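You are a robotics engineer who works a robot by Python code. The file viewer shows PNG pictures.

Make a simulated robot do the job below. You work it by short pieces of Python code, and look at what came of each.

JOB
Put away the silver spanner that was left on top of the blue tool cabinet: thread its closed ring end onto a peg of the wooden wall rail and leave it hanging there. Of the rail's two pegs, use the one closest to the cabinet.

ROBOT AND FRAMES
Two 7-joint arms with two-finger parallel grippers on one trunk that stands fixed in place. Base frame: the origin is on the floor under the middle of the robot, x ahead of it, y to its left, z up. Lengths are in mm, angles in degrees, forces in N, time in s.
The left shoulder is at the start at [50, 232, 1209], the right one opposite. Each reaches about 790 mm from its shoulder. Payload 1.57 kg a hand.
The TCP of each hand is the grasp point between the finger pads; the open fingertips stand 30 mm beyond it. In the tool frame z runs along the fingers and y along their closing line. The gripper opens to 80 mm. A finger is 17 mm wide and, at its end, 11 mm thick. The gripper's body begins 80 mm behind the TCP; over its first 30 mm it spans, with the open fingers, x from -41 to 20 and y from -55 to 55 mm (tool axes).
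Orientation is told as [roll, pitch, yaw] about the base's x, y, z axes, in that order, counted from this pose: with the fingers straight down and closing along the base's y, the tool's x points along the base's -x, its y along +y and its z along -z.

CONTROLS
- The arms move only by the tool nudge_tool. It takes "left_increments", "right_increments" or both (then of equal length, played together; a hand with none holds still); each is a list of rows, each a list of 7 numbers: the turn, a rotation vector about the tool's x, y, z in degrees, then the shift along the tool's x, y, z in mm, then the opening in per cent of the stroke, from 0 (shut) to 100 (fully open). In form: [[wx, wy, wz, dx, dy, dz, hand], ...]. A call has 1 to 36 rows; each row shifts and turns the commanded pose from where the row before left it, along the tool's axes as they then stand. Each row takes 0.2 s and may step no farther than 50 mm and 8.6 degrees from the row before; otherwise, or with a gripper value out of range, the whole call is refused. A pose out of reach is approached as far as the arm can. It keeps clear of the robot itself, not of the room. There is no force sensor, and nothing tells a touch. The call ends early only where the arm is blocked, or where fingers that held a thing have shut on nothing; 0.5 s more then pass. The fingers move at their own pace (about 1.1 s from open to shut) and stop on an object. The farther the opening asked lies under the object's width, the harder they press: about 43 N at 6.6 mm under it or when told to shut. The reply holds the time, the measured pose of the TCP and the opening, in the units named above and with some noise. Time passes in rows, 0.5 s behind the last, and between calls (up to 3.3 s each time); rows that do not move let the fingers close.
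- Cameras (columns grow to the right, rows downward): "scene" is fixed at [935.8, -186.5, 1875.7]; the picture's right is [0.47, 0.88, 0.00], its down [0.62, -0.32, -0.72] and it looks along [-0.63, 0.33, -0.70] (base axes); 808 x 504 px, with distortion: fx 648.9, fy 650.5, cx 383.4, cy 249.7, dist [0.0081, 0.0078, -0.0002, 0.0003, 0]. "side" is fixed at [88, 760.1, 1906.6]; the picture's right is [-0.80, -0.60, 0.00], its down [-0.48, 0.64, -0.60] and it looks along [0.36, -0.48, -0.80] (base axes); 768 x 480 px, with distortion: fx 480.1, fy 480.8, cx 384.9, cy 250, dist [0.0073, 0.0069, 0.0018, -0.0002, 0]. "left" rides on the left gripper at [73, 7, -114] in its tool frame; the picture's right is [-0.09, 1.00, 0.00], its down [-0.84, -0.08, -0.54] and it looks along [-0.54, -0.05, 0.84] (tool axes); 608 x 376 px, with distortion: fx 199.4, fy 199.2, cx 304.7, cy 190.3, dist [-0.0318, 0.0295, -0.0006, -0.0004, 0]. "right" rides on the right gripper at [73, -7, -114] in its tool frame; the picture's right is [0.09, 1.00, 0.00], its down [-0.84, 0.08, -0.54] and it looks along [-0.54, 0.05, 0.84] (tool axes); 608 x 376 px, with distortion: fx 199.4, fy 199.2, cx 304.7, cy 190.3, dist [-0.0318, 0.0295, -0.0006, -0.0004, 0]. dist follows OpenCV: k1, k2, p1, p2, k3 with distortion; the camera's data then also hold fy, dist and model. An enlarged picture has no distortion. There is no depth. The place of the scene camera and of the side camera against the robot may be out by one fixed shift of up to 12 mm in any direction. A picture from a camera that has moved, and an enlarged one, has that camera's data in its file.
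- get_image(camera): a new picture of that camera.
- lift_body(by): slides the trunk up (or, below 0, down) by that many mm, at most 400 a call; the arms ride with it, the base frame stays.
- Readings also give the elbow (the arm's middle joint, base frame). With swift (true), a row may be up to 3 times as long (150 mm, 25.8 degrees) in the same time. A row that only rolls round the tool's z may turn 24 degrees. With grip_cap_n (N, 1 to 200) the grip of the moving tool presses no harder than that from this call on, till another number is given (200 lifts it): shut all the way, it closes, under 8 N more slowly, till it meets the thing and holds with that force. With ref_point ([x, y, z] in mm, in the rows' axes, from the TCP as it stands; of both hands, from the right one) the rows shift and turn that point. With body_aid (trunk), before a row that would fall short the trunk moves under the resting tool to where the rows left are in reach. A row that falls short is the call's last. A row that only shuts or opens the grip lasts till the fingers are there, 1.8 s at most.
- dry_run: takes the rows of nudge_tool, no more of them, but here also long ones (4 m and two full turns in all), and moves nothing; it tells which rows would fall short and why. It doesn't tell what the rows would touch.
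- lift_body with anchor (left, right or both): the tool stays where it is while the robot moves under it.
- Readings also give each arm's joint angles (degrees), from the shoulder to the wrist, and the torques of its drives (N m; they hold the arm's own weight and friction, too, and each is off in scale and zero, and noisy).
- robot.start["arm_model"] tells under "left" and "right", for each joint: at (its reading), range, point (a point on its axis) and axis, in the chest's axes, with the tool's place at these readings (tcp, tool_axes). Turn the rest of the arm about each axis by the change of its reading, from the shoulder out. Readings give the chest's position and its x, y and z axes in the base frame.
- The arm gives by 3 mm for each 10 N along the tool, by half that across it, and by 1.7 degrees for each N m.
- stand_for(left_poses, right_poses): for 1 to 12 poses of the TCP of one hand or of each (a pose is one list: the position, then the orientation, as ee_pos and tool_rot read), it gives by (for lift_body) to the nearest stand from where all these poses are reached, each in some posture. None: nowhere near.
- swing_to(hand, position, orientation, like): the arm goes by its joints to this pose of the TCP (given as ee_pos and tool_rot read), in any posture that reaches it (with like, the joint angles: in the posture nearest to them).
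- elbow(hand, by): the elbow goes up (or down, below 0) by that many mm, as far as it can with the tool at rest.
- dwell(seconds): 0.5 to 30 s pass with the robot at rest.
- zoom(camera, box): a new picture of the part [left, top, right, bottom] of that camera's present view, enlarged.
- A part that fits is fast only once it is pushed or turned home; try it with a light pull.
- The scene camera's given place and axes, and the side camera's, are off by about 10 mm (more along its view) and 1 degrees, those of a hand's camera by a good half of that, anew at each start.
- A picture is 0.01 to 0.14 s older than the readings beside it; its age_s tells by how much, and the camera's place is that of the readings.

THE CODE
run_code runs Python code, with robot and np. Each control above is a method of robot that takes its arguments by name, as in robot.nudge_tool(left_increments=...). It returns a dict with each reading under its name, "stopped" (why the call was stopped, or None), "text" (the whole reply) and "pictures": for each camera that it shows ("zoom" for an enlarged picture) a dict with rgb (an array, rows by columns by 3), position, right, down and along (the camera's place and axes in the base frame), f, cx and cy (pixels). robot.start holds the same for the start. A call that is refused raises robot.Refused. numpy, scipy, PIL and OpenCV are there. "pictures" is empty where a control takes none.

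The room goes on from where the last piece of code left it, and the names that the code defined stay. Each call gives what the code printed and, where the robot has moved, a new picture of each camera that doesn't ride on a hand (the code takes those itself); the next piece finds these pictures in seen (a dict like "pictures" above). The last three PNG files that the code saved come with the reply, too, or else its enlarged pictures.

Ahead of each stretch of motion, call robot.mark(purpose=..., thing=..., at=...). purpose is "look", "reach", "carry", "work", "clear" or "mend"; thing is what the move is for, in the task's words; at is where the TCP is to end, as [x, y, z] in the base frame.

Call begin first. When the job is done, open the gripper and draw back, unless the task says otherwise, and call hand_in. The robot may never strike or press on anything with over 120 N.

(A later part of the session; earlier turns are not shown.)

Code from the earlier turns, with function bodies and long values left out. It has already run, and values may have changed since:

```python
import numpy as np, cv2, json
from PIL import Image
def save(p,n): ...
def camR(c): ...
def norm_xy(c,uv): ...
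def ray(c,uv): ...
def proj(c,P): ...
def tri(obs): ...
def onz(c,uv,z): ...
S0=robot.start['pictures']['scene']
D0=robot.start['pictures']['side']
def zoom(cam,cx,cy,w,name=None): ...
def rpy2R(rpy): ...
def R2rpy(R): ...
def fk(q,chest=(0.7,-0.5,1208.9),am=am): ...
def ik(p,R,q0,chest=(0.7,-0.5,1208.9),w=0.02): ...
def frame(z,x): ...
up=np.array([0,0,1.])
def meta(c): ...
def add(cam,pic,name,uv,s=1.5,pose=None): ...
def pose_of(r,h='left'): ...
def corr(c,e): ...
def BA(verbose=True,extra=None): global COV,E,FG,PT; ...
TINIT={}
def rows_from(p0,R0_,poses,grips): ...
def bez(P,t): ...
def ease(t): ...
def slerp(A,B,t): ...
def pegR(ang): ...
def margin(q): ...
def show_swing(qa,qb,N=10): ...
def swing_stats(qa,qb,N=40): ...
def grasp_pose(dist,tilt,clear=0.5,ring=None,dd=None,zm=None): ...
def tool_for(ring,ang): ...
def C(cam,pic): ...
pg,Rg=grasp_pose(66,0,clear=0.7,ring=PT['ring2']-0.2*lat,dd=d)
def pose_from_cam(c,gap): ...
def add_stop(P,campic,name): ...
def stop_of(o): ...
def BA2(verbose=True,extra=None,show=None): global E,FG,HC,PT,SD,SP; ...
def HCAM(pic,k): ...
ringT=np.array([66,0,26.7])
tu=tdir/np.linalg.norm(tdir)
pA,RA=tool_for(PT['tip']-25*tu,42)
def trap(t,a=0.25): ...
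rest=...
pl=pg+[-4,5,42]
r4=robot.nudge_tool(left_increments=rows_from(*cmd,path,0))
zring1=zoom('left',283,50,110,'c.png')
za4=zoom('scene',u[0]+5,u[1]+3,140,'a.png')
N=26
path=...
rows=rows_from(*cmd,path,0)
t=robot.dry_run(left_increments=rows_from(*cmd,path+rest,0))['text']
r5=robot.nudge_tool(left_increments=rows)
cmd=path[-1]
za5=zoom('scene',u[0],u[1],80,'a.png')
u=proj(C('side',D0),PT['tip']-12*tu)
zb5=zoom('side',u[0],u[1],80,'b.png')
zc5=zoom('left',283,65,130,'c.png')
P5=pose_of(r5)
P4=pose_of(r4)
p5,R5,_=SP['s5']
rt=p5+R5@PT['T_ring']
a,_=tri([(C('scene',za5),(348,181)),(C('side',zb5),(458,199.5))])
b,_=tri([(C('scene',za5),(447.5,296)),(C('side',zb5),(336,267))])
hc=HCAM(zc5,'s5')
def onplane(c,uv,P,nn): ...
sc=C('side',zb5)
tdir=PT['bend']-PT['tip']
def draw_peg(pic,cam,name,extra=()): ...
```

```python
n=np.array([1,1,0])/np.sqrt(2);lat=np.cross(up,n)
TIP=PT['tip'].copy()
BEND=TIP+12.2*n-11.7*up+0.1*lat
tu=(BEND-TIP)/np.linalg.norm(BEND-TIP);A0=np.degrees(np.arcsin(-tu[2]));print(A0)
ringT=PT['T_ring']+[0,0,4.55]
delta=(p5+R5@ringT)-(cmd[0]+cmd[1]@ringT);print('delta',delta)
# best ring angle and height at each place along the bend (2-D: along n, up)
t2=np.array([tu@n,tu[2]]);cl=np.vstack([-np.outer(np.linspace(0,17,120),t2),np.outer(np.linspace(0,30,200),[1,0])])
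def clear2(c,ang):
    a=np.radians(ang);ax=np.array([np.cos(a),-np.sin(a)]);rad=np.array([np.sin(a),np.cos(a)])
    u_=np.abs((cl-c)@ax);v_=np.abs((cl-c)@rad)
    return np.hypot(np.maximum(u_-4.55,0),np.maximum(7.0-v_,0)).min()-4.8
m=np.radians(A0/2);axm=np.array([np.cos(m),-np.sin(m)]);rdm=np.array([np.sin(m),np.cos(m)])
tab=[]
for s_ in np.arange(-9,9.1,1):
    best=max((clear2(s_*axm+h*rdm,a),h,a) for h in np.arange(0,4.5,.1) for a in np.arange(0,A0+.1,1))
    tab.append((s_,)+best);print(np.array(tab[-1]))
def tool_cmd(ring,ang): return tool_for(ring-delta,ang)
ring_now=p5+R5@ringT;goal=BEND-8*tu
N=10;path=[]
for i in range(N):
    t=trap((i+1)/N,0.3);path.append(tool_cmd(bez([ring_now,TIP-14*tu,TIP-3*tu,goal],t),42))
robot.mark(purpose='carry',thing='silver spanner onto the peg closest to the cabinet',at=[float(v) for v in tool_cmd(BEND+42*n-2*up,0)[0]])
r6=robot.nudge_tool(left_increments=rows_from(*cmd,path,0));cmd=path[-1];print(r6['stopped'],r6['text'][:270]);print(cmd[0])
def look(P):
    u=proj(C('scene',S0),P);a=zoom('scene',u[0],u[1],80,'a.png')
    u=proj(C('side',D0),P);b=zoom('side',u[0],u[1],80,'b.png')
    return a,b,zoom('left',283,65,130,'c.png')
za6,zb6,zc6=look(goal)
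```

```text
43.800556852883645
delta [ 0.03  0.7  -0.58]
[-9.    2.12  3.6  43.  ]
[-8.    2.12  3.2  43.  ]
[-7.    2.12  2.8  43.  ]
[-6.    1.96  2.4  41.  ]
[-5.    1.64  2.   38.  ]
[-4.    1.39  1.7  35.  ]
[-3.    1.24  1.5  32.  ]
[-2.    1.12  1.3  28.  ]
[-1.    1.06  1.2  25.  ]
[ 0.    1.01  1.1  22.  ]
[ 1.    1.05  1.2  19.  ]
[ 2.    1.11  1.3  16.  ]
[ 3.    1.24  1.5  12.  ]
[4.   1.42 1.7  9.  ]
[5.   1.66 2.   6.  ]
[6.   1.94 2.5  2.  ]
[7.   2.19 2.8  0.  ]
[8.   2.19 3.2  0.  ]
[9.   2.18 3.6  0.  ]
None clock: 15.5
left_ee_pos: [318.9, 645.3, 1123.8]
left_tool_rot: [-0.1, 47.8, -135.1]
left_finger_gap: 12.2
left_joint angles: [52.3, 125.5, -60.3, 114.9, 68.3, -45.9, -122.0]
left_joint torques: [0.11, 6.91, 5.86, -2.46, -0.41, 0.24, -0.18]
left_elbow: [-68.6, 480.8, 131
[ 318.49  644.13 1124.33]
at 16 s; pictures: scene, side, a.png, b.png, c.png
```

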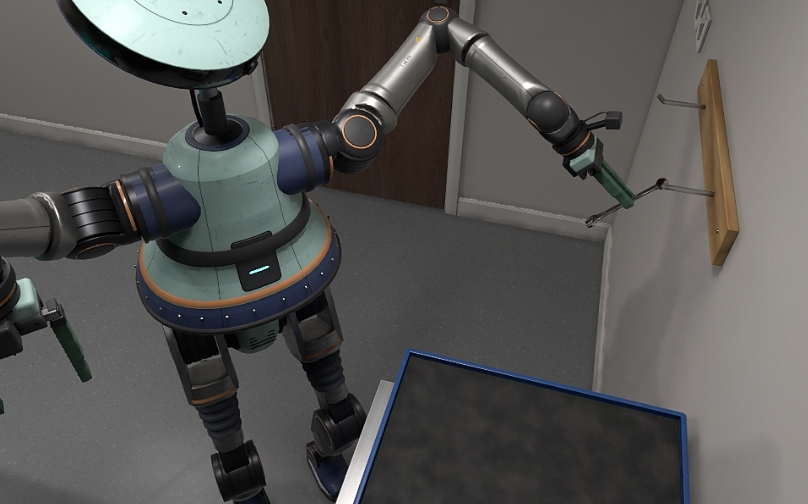

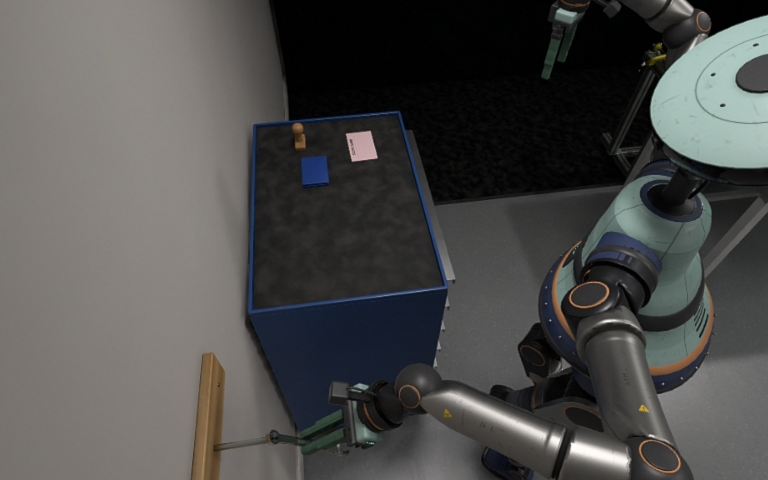

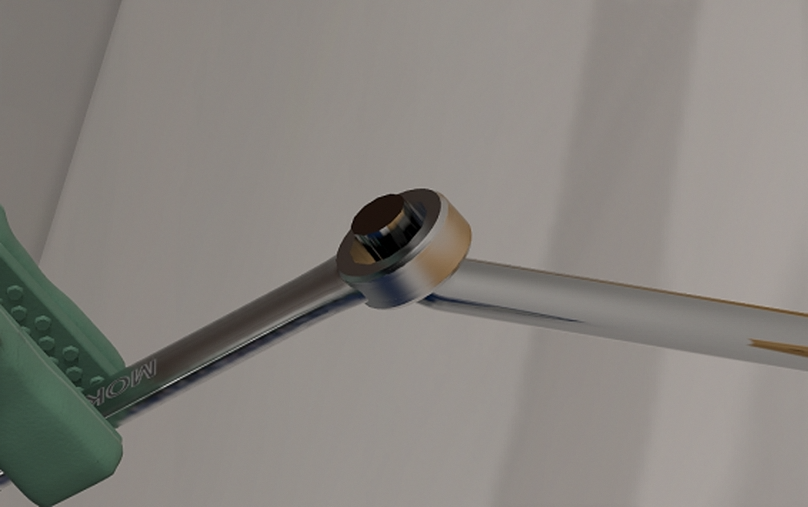

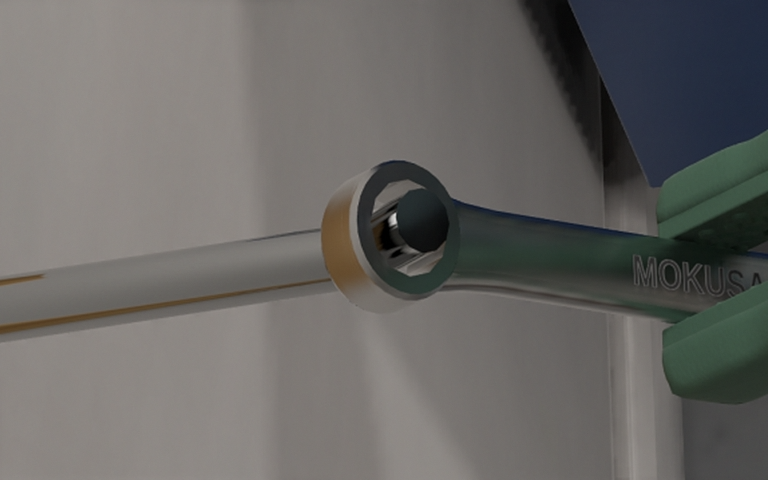

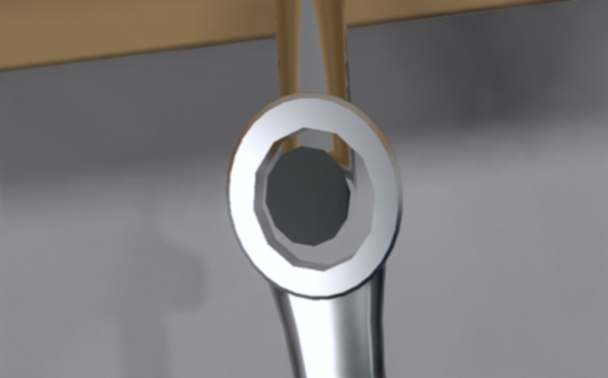

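```python
def ring_true(za,ua,zb,ub):
    a,e=tri([(C('scene',za),ua),(C('side',zb),ub)])
    c=a+(TIP-tipfix)+cmd[1][:,2]*4.55
    dl=c-(cmd[0]+cmd[1]@ringT)
    print('ring from bend (n,lat,up)',np.array([n,lat,up])@(c-BEND),'delta',dl,e);return c,dl
tipfix,_=tri([(C('scene',za5),(447.5,296)),(C('side',zb5),(336,267))])
c6,dl6=ring_true(za6,(388.5,232.5),zb6,(408.5,228));print('aimed',np.array([n,lat,up])@(goal-BEND))
axm3=n*axm[0]+up*axm[1];rdm3=n*rdm[0]+up*rdm[1]
tab=np.array(tab)
def bend_pt(s_):
    h=np.interp(abs(s_),[0,1,2,3,4,5,6,7,9],[1.1,1.16,1.3,1.5,1.72,2.03,2.42,2.81,3.62])
    a=np.interp(s_,[-7.5,-6,6,7.5],[42,40.5,3.5,1.5])
    return BEND+s_*axm3+h*rdm3,a
d_old=delta.copy();N=11;path=[]
assert np.linalg.norm(dl6-d_old)<1.5
for i in range(N):
    t=trap((i+1)/N,0.25);P,a=bend_pt(-7.4*(1-t));w=min(1,3*t)
    path.append(tool_for(P-(d_old*(1-w)+dl6*w),a))
delta=dl6
r7=robot.nudge_tool(left_increments=rows_from(*cmd,path,0));cmd=path[-1];print(r7['stopped'],r7['text'][:270]);print(cmd[0])
za7,zb7,zc7=look(goal)
```

```text
ring from bend (n,lat,up) [-6.05 -0.21  5.4 ] delta [-0.04  0.39 -0.72] [0.0, 0.0]
aimed [-5.77 -0.05  5.54]
None clock: 17.9
left_ee_pos: [332.6, 657.0, 1101.9]
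left_tool_rot: [0.2, 67.9, -134.9]
left_finger_gap: 12.2
left_joint angles: [68.3, 121.6, -84.2, 119.8, 18.4, -40.9, -89.8]
left_joint torques: [0.06, 4.3, 6.02, -1.41, -0.58, -0.03, -0.14]
left_elbow: [-76.1, 492.7, 1261.
[ 333.42  659.36 1100.32]
at 18 s; pictures: scene, side, a.png, b.png, c.png
```

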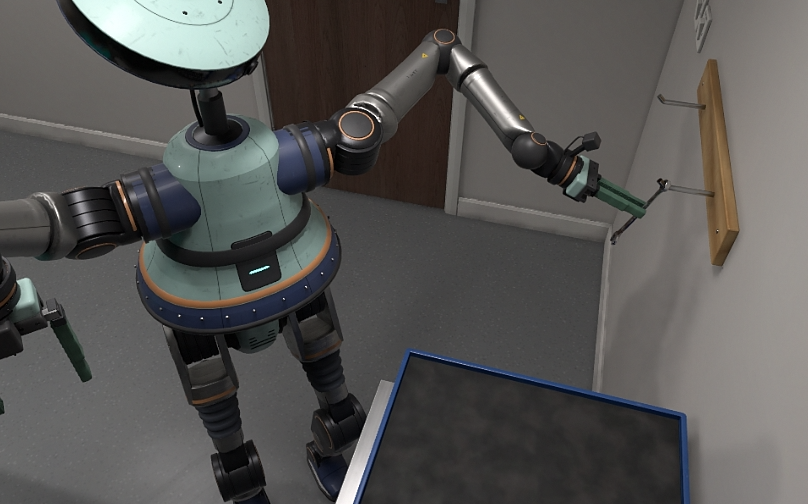

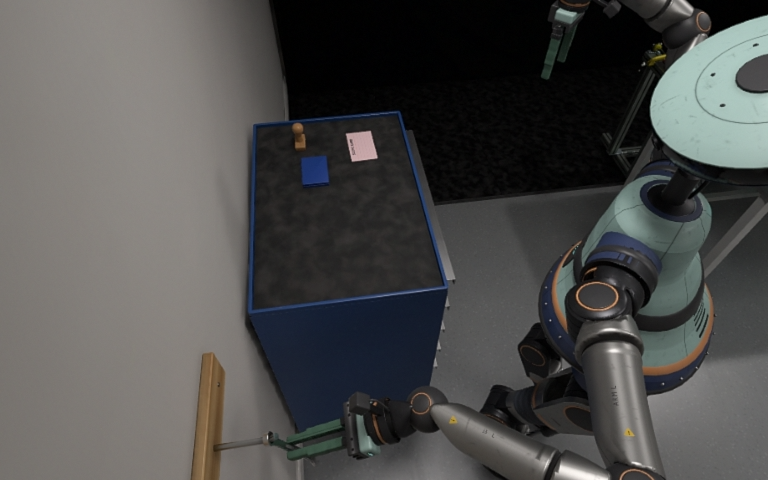

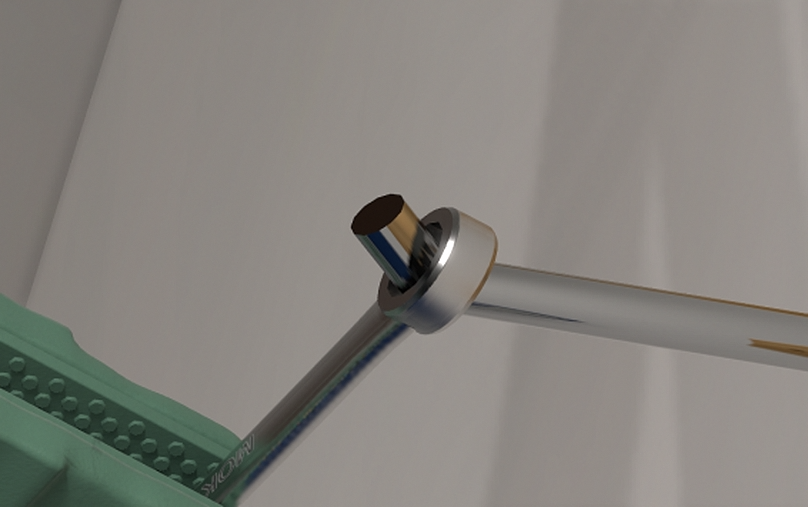

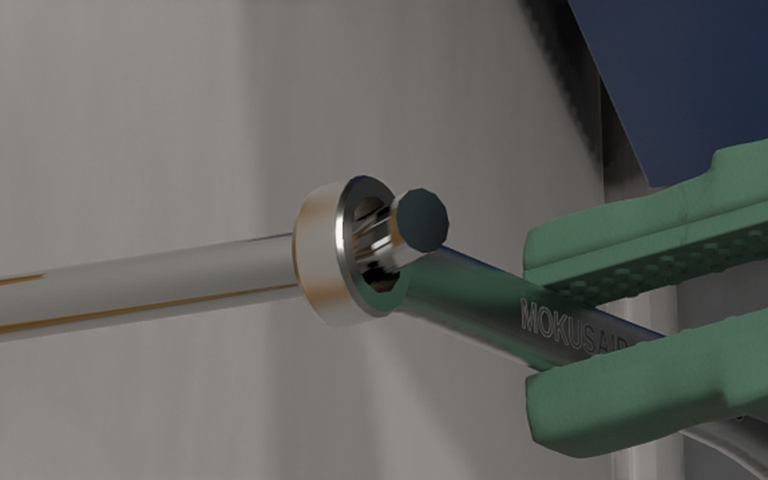

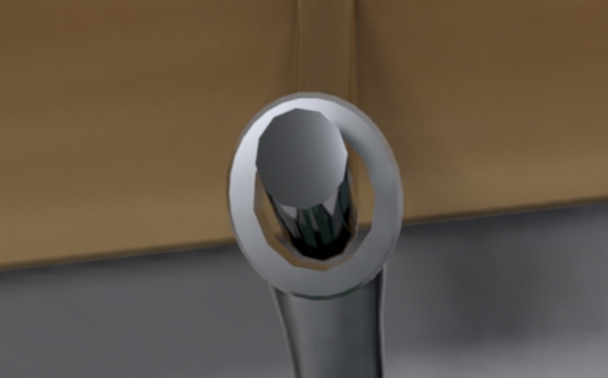

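```python
c7,dl7=ring_true(za7,(415.5,260),zb7,(374,245));print('aimed',np.array([n,lat,up])@(bend_pt(0)[0]-BEND))
za7b,zb7b,zc7b=look(goal)
for z in (zc5,zc6,zc7,zc7b): print(pose_from_cam(z,0)[0],R2rpy(pose_from_cam(z,0)[1]))
print(cmd[0],R2rpy(cmd[1]))
print(r7['text'])
def draw_ring(pic,cam,c,R,name):
    im=np.ascontiguousarray(pic['rgb']).copy()
    for dz,rad,col in ((-4.55,10.3,(255,0,0)),(-4.55,7.3,(0,255,0)),(3.8,11.1,(0,120,255))):
        pts=np.array([proj(cam,c+R@[rad*np.cos(a),rad*np.sin(a),dz]) for a in np.linspace(0,2*np.pi,60)])
        cv2.polylines(im,[np.round(pts*8).astype(np.int32)],True,col,1,cv2.LINE_AA,3)
    Image.fromarray(im).save(name)
draw_ring(za7b,C('scene',za7b),c7-(TIP-tipfix),cmd[1],'a.png');draw_ring(zb7b,C('side',zb7b),c7-(TIP-tipfix),cmd[1],'b.png')
```

```text
ring from bend (n,lat,up) [0.86 0.01 1.8 ] delta [0.27 0.72 0.06] [0.2, 0.2]
aimed [ 0.41 -0.    1.02]
[ 299.98  626.49 1148.38] [  -0.03   47.85 -135.09]
[ 319.05  642.65 1123.82] [  -0.13   47.74 -135.09]
[ 332.92  658.89 1100.33] [   0.23   67.8  -134.99]
[ 332.92  658.89 1100.33] [   0.23   67.8  -134.99]
[ 333.42  659.36 1100.32] [  -0.   68. -135.]
clock: 17.9
left_ee_pos: [332.6, 657.0, 1101.9]
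left_tool_rot: [0.2, 67.9, -134.9]
left_finger_gap: 12.2
left_joint angles: [68.3, 121.6, -84.2, 119.8, 18.4, -40.9, -89.8]
left_joint torques: [0.06, 4.3, 6.02, -1.41, -0.58, -0.03, -0.14]
left_elbow: [-76.1, 492.7, 1261.7]
right_ee_pos: [393.7, -320.0, 1288.7]
right_tool_rot: [0.1, -0.1, 0.0]
right_finger_gap: 80.2
right_joint angles: [144.2, 50.3, -111.3, 83.3, -58.4, 115.3, -146.2]
right_joint torques: [9.07, -5.25, 5.22, -1.52, -0.03, 0.15, -0.07]
right_elbow: [174.8, -449.1, 1366.0]
left joints allow a turn about the tool's z of: [180.0, -340.0]
trunk travel left (down, up): [-377.0, 65.0]
chest position: [0.8, -0.6, 1208.4]
chest axes: [[1.0, 0.0, -0.0001], [0.0, 1.0, -0.0002], [0.0001, 0.0002, 1.0]]
at 18 s; pictures: c.png, a.png, b.png
```

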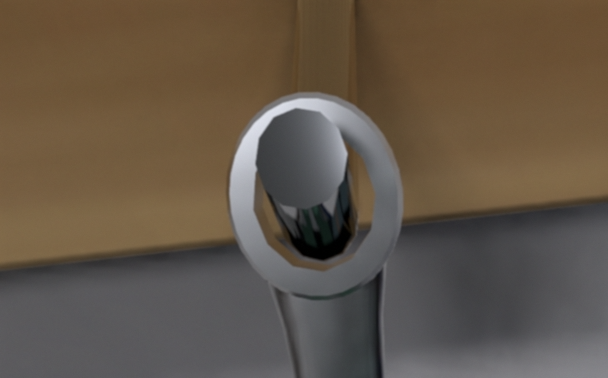

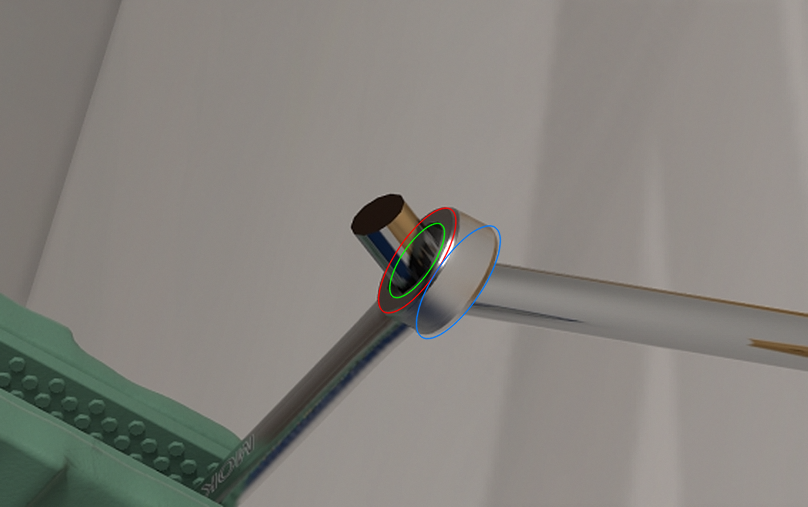

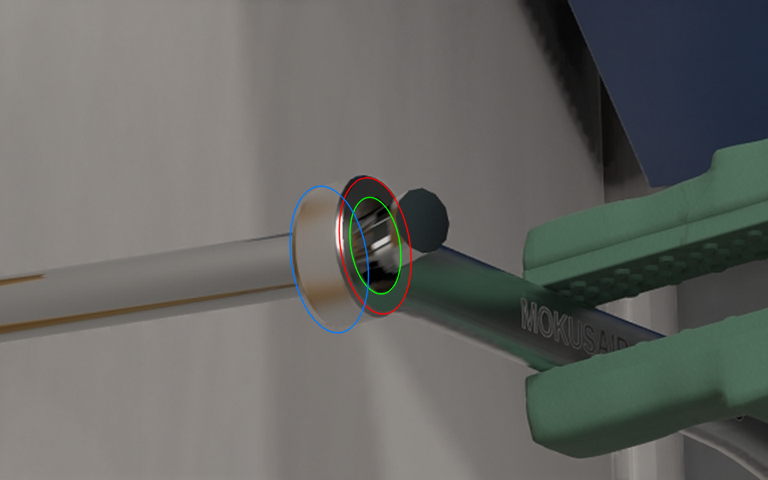

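```python
d_old=delta.copy();delta=dl7.copy();path=[]
ss=[0.15,0.55,1.15,1.85,2.6,3.4,4.2,5.0,5.8,6.7,7.8]
for i,s_ in enumerate(ss):
    P,a=bend_pt(s_);w=min(1,(i+1)/2)
    path.append(tool_for(P-(d_old*(1-w)+delta*w),a))
x0_=(bend_pt(7.8)[0]-BEND)@n
steps=np.array([2,3,4.5,5.5,6,6,5.5,4.5,3,1.3]);xs=x0_+np.cumsum(steps)
for i,x in enumerate(xs):
    path.append(tool_cmd(BEND+x*n-up*0.5*x/50,1.5*max(0,1-(i+1)/3)))
rows=rows_from(*cmd,path,0)
t=robot.dry_run(left_increments=rows)['text'];print(t);assert 'every row' in t
robot.mark(purpose='carry',thing='silver spanner onto the peg closest to the cabinet',at=[float(v) for v in path[-1][0]])
r8=robot.nudge_tool(left_increments=rows);cmd=path[-1];print(r8['stopped'],r8['text'][:270]);print(cmd[0],xs[-1])
za8,zb8,zc8=look(BEND+xs[-1]*n)
```

```text
every row is in reach
None clock: 22.4
left_ee_pos: [384.2, 711.3, 1083.8]
left_tool_rot: [9.2, 89.8, -125.9]
left_finger_gap: 12.2
left_joint angles: [88.5, 107.5, -112.9, 101.4, -30.5, -45.1, -55.3]
left_joint torques: [2.59, -0.11, 6.07, -0.49, -0.54, -0.64, -0.11]
left_elbow: [-20.1, 521.6, 1
[ 384.21  710.14 1083.73] 49.70606648378157
at 22 s; pictures: scene, side, a.png, b.png, c.png
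```

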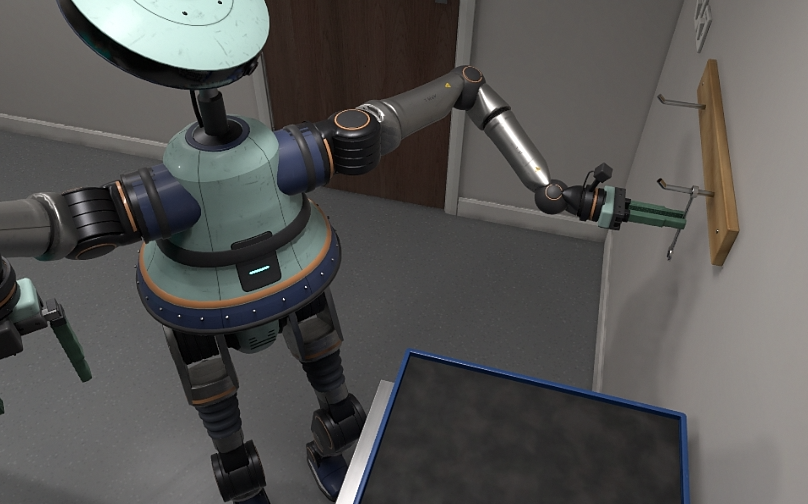

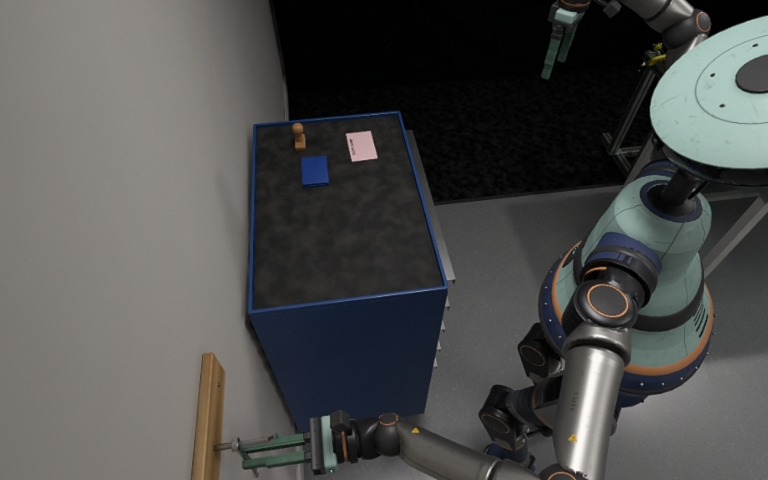

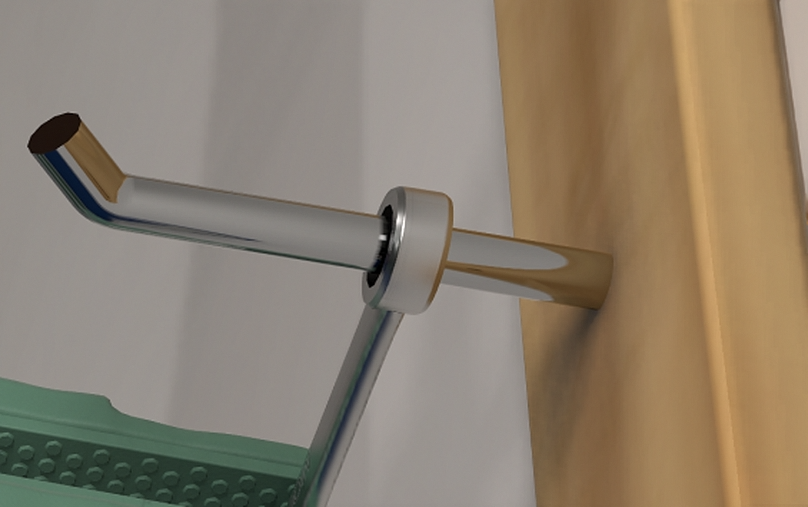

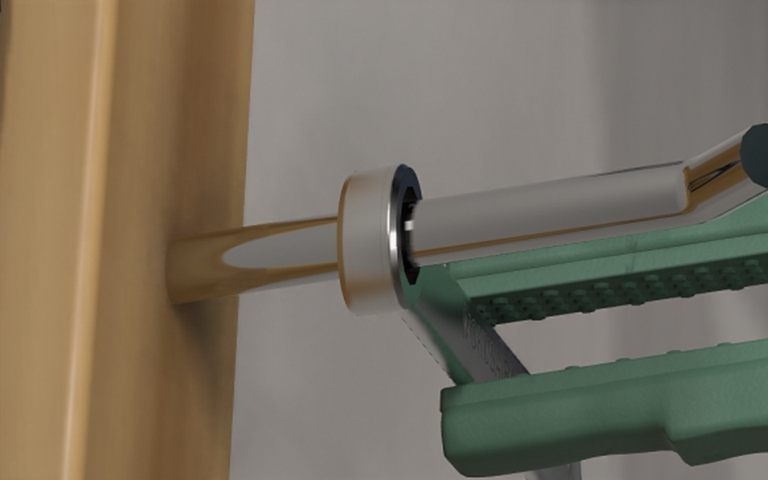

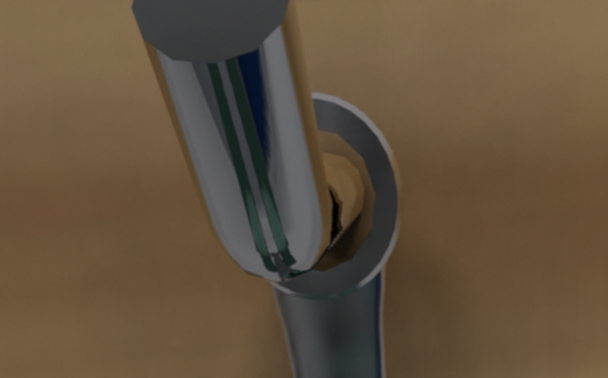

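```python
c8,dl8=ring_true(za8,(381,246),zb8,(410,235))
drop=float(np.clip((c8-BEND)@up+2.3,0.5,2.5));print(drop)
p_set=cmd[0]-drop*up;Rf=cmd[1];p_back=p_set-125*n
N=9
back=[(p_set-125*n*trap((i+1)/N,0.4),Rf) for i in range(N)]
rows_set=rows_from(*cmd,[(cmd[0]-0.6*drop*up,Rf),(p_set,Rf)],0)
rows_clear=rows_from(p_set,Rf,[(p_set,Rf)]+back,[50]+[min(100,58+8*i) for i in range(N)])
t=robot.dry_run(left_increments=rows_set+rows_clear)['text'];print(t);assert 'every row' in t
robot.mark(purpose='carry',thing='silver spanner onto the peg closest to the cabinet',at=[float(v) for v in p_set])
r9=robot.nudge_tool(left_increments=rows_set);print(r9['stopped'])
assert r9['stopped'] is None
robot.mark(purpose='clear',thing='silver spanner',at=[float(v) for v in p_back])
r10=robot.nudge_tool(left_increments=rows_clear);cmd=back[-1];print(r10['stopped'],r10['text'][:270])
zz1=zoom('scene',690,215,200,'a.png');zz2=zoom('side',255,440,128,'b.png');zz3=zoom('left',300,130,400,'c.png')
```

```text
ring from bend (n,lat,up) [50.04 -0.06 -0.5 ] delta [0.54 0.91 0.06] [0.0, 0.0]
1.7967304352840072
every row is in reach
None
None clock: 25.9
left_ee_pos: [296.8, 621.1, 1081.3]
left_tool_rot: [34.2, 89.8, -101.1]
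left_finger_gap: 78.1
left_joint angles: [86.1, 125.8, -117.7, 128.3, -37.4, -55.1, -58.6]
left_joint torques: [-1.6, 0.43, 4.58, 0.44, -0.65, -0.61, -0.09]
left_elbow: [-105.4, 481.5, 1
at 26 s; pictures: scene, side, a.png, b.png, c.png
```

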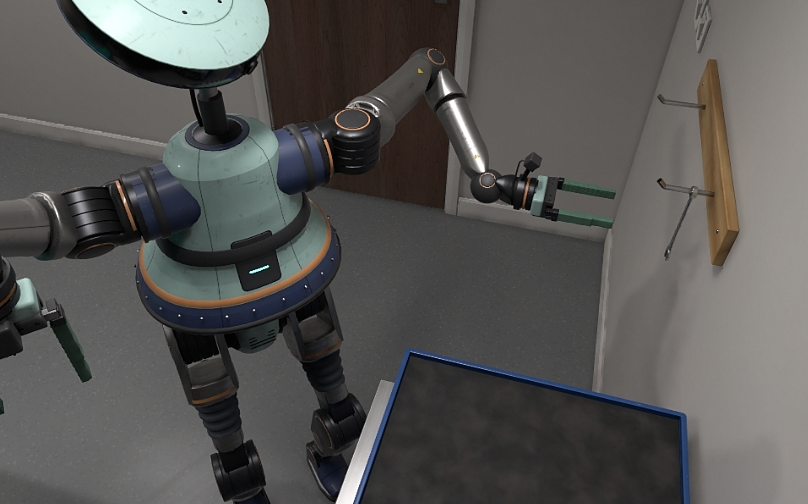

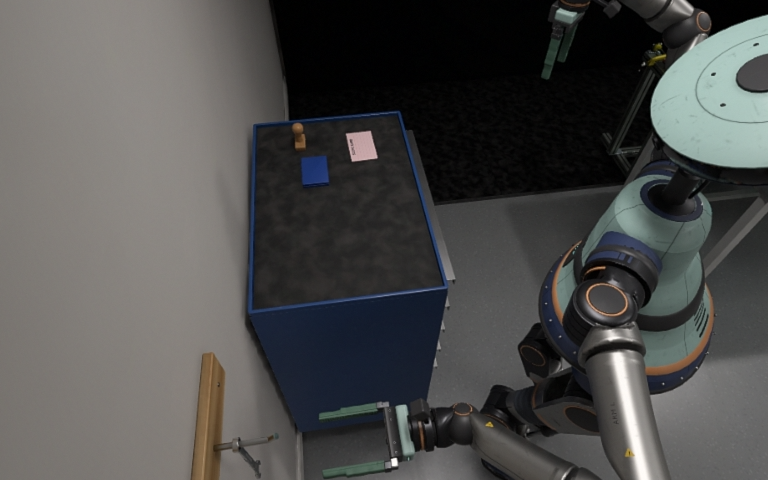

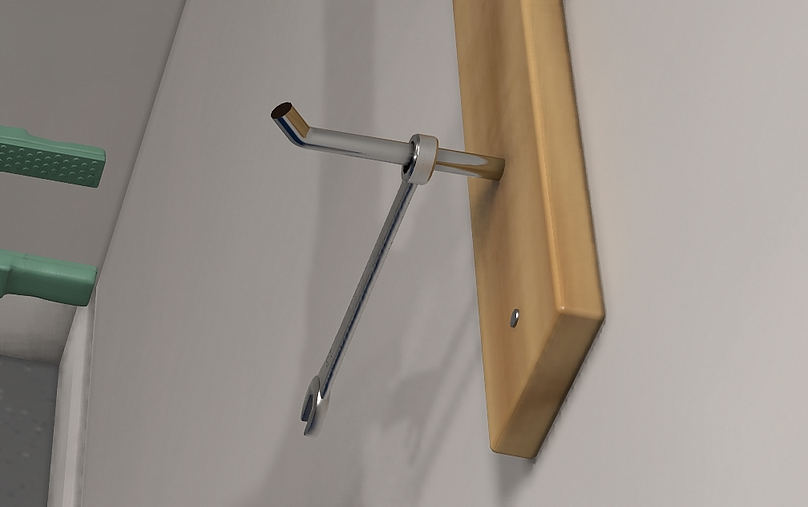

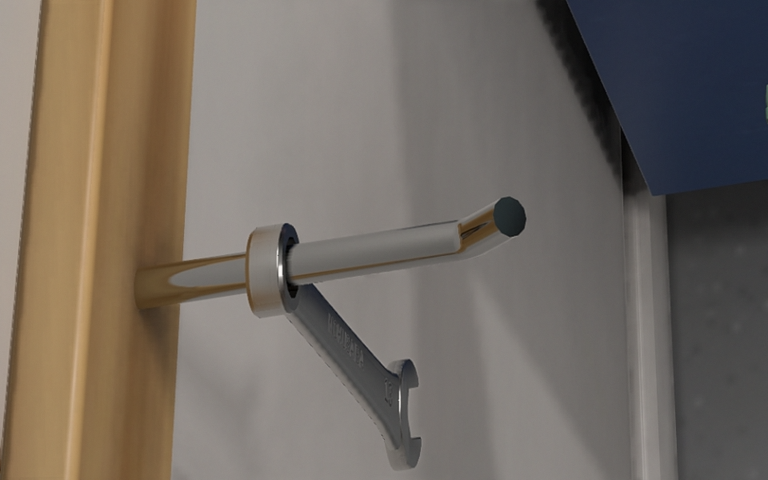

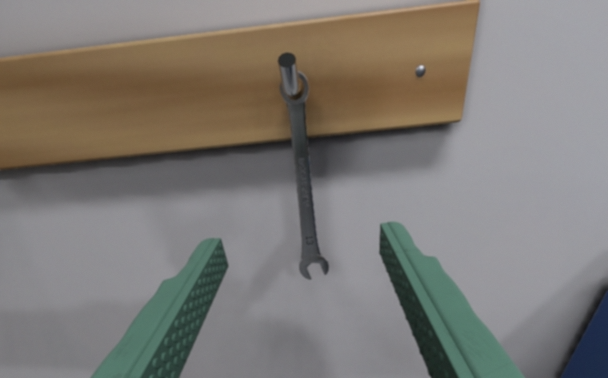

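```python
zy1=zoom('scene',690,215,200,'a.png');zy2=zoom('side',255,440,128,'b.png')
Dn=robot.get_image(camera='side');print(Dn['text'][:100]);Dn=Dn['pictures']['side']
Image.fromarray(np.hstack([D0['rgb'][105:200,245:385],Dn['rgb'][105:200,245:385]])).resize((1120,380),Image.LANCZOS).save('c.png')
```

```text
taken
at 26 s; pictures: a.png, b.png, c.png
```

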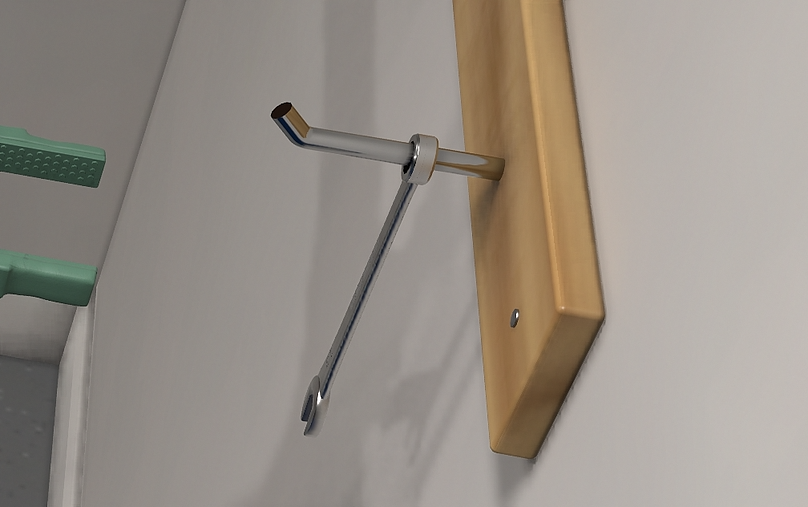

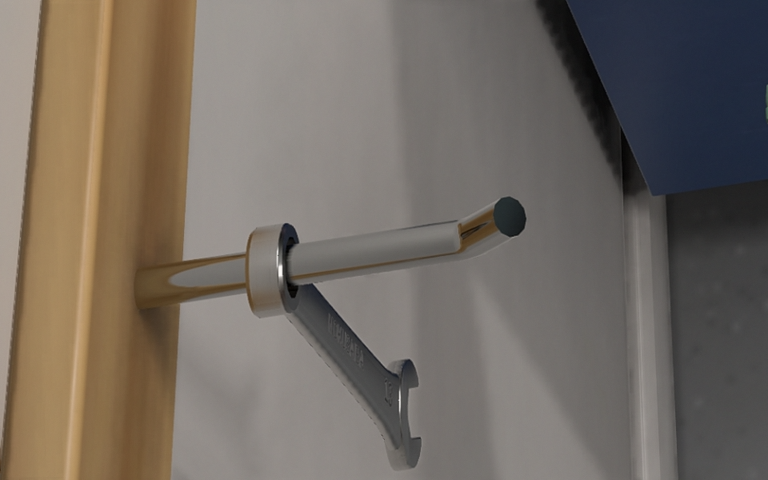

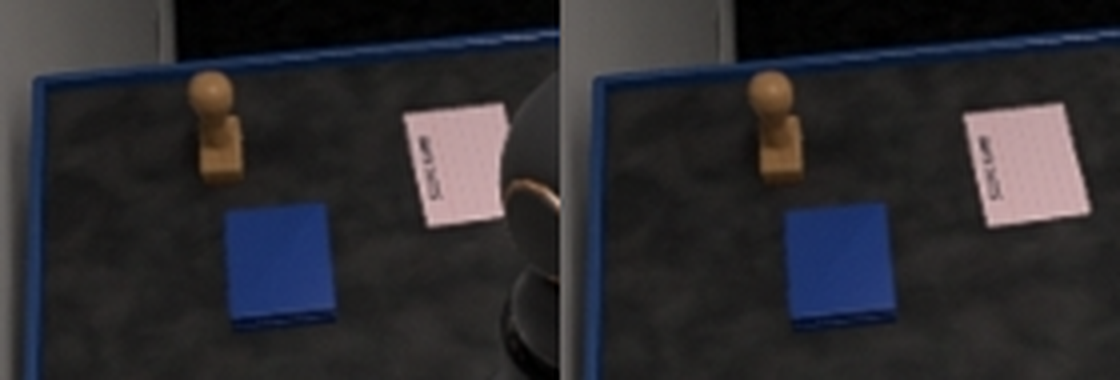

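Request:
hand_in()

```text
Handed in.
```

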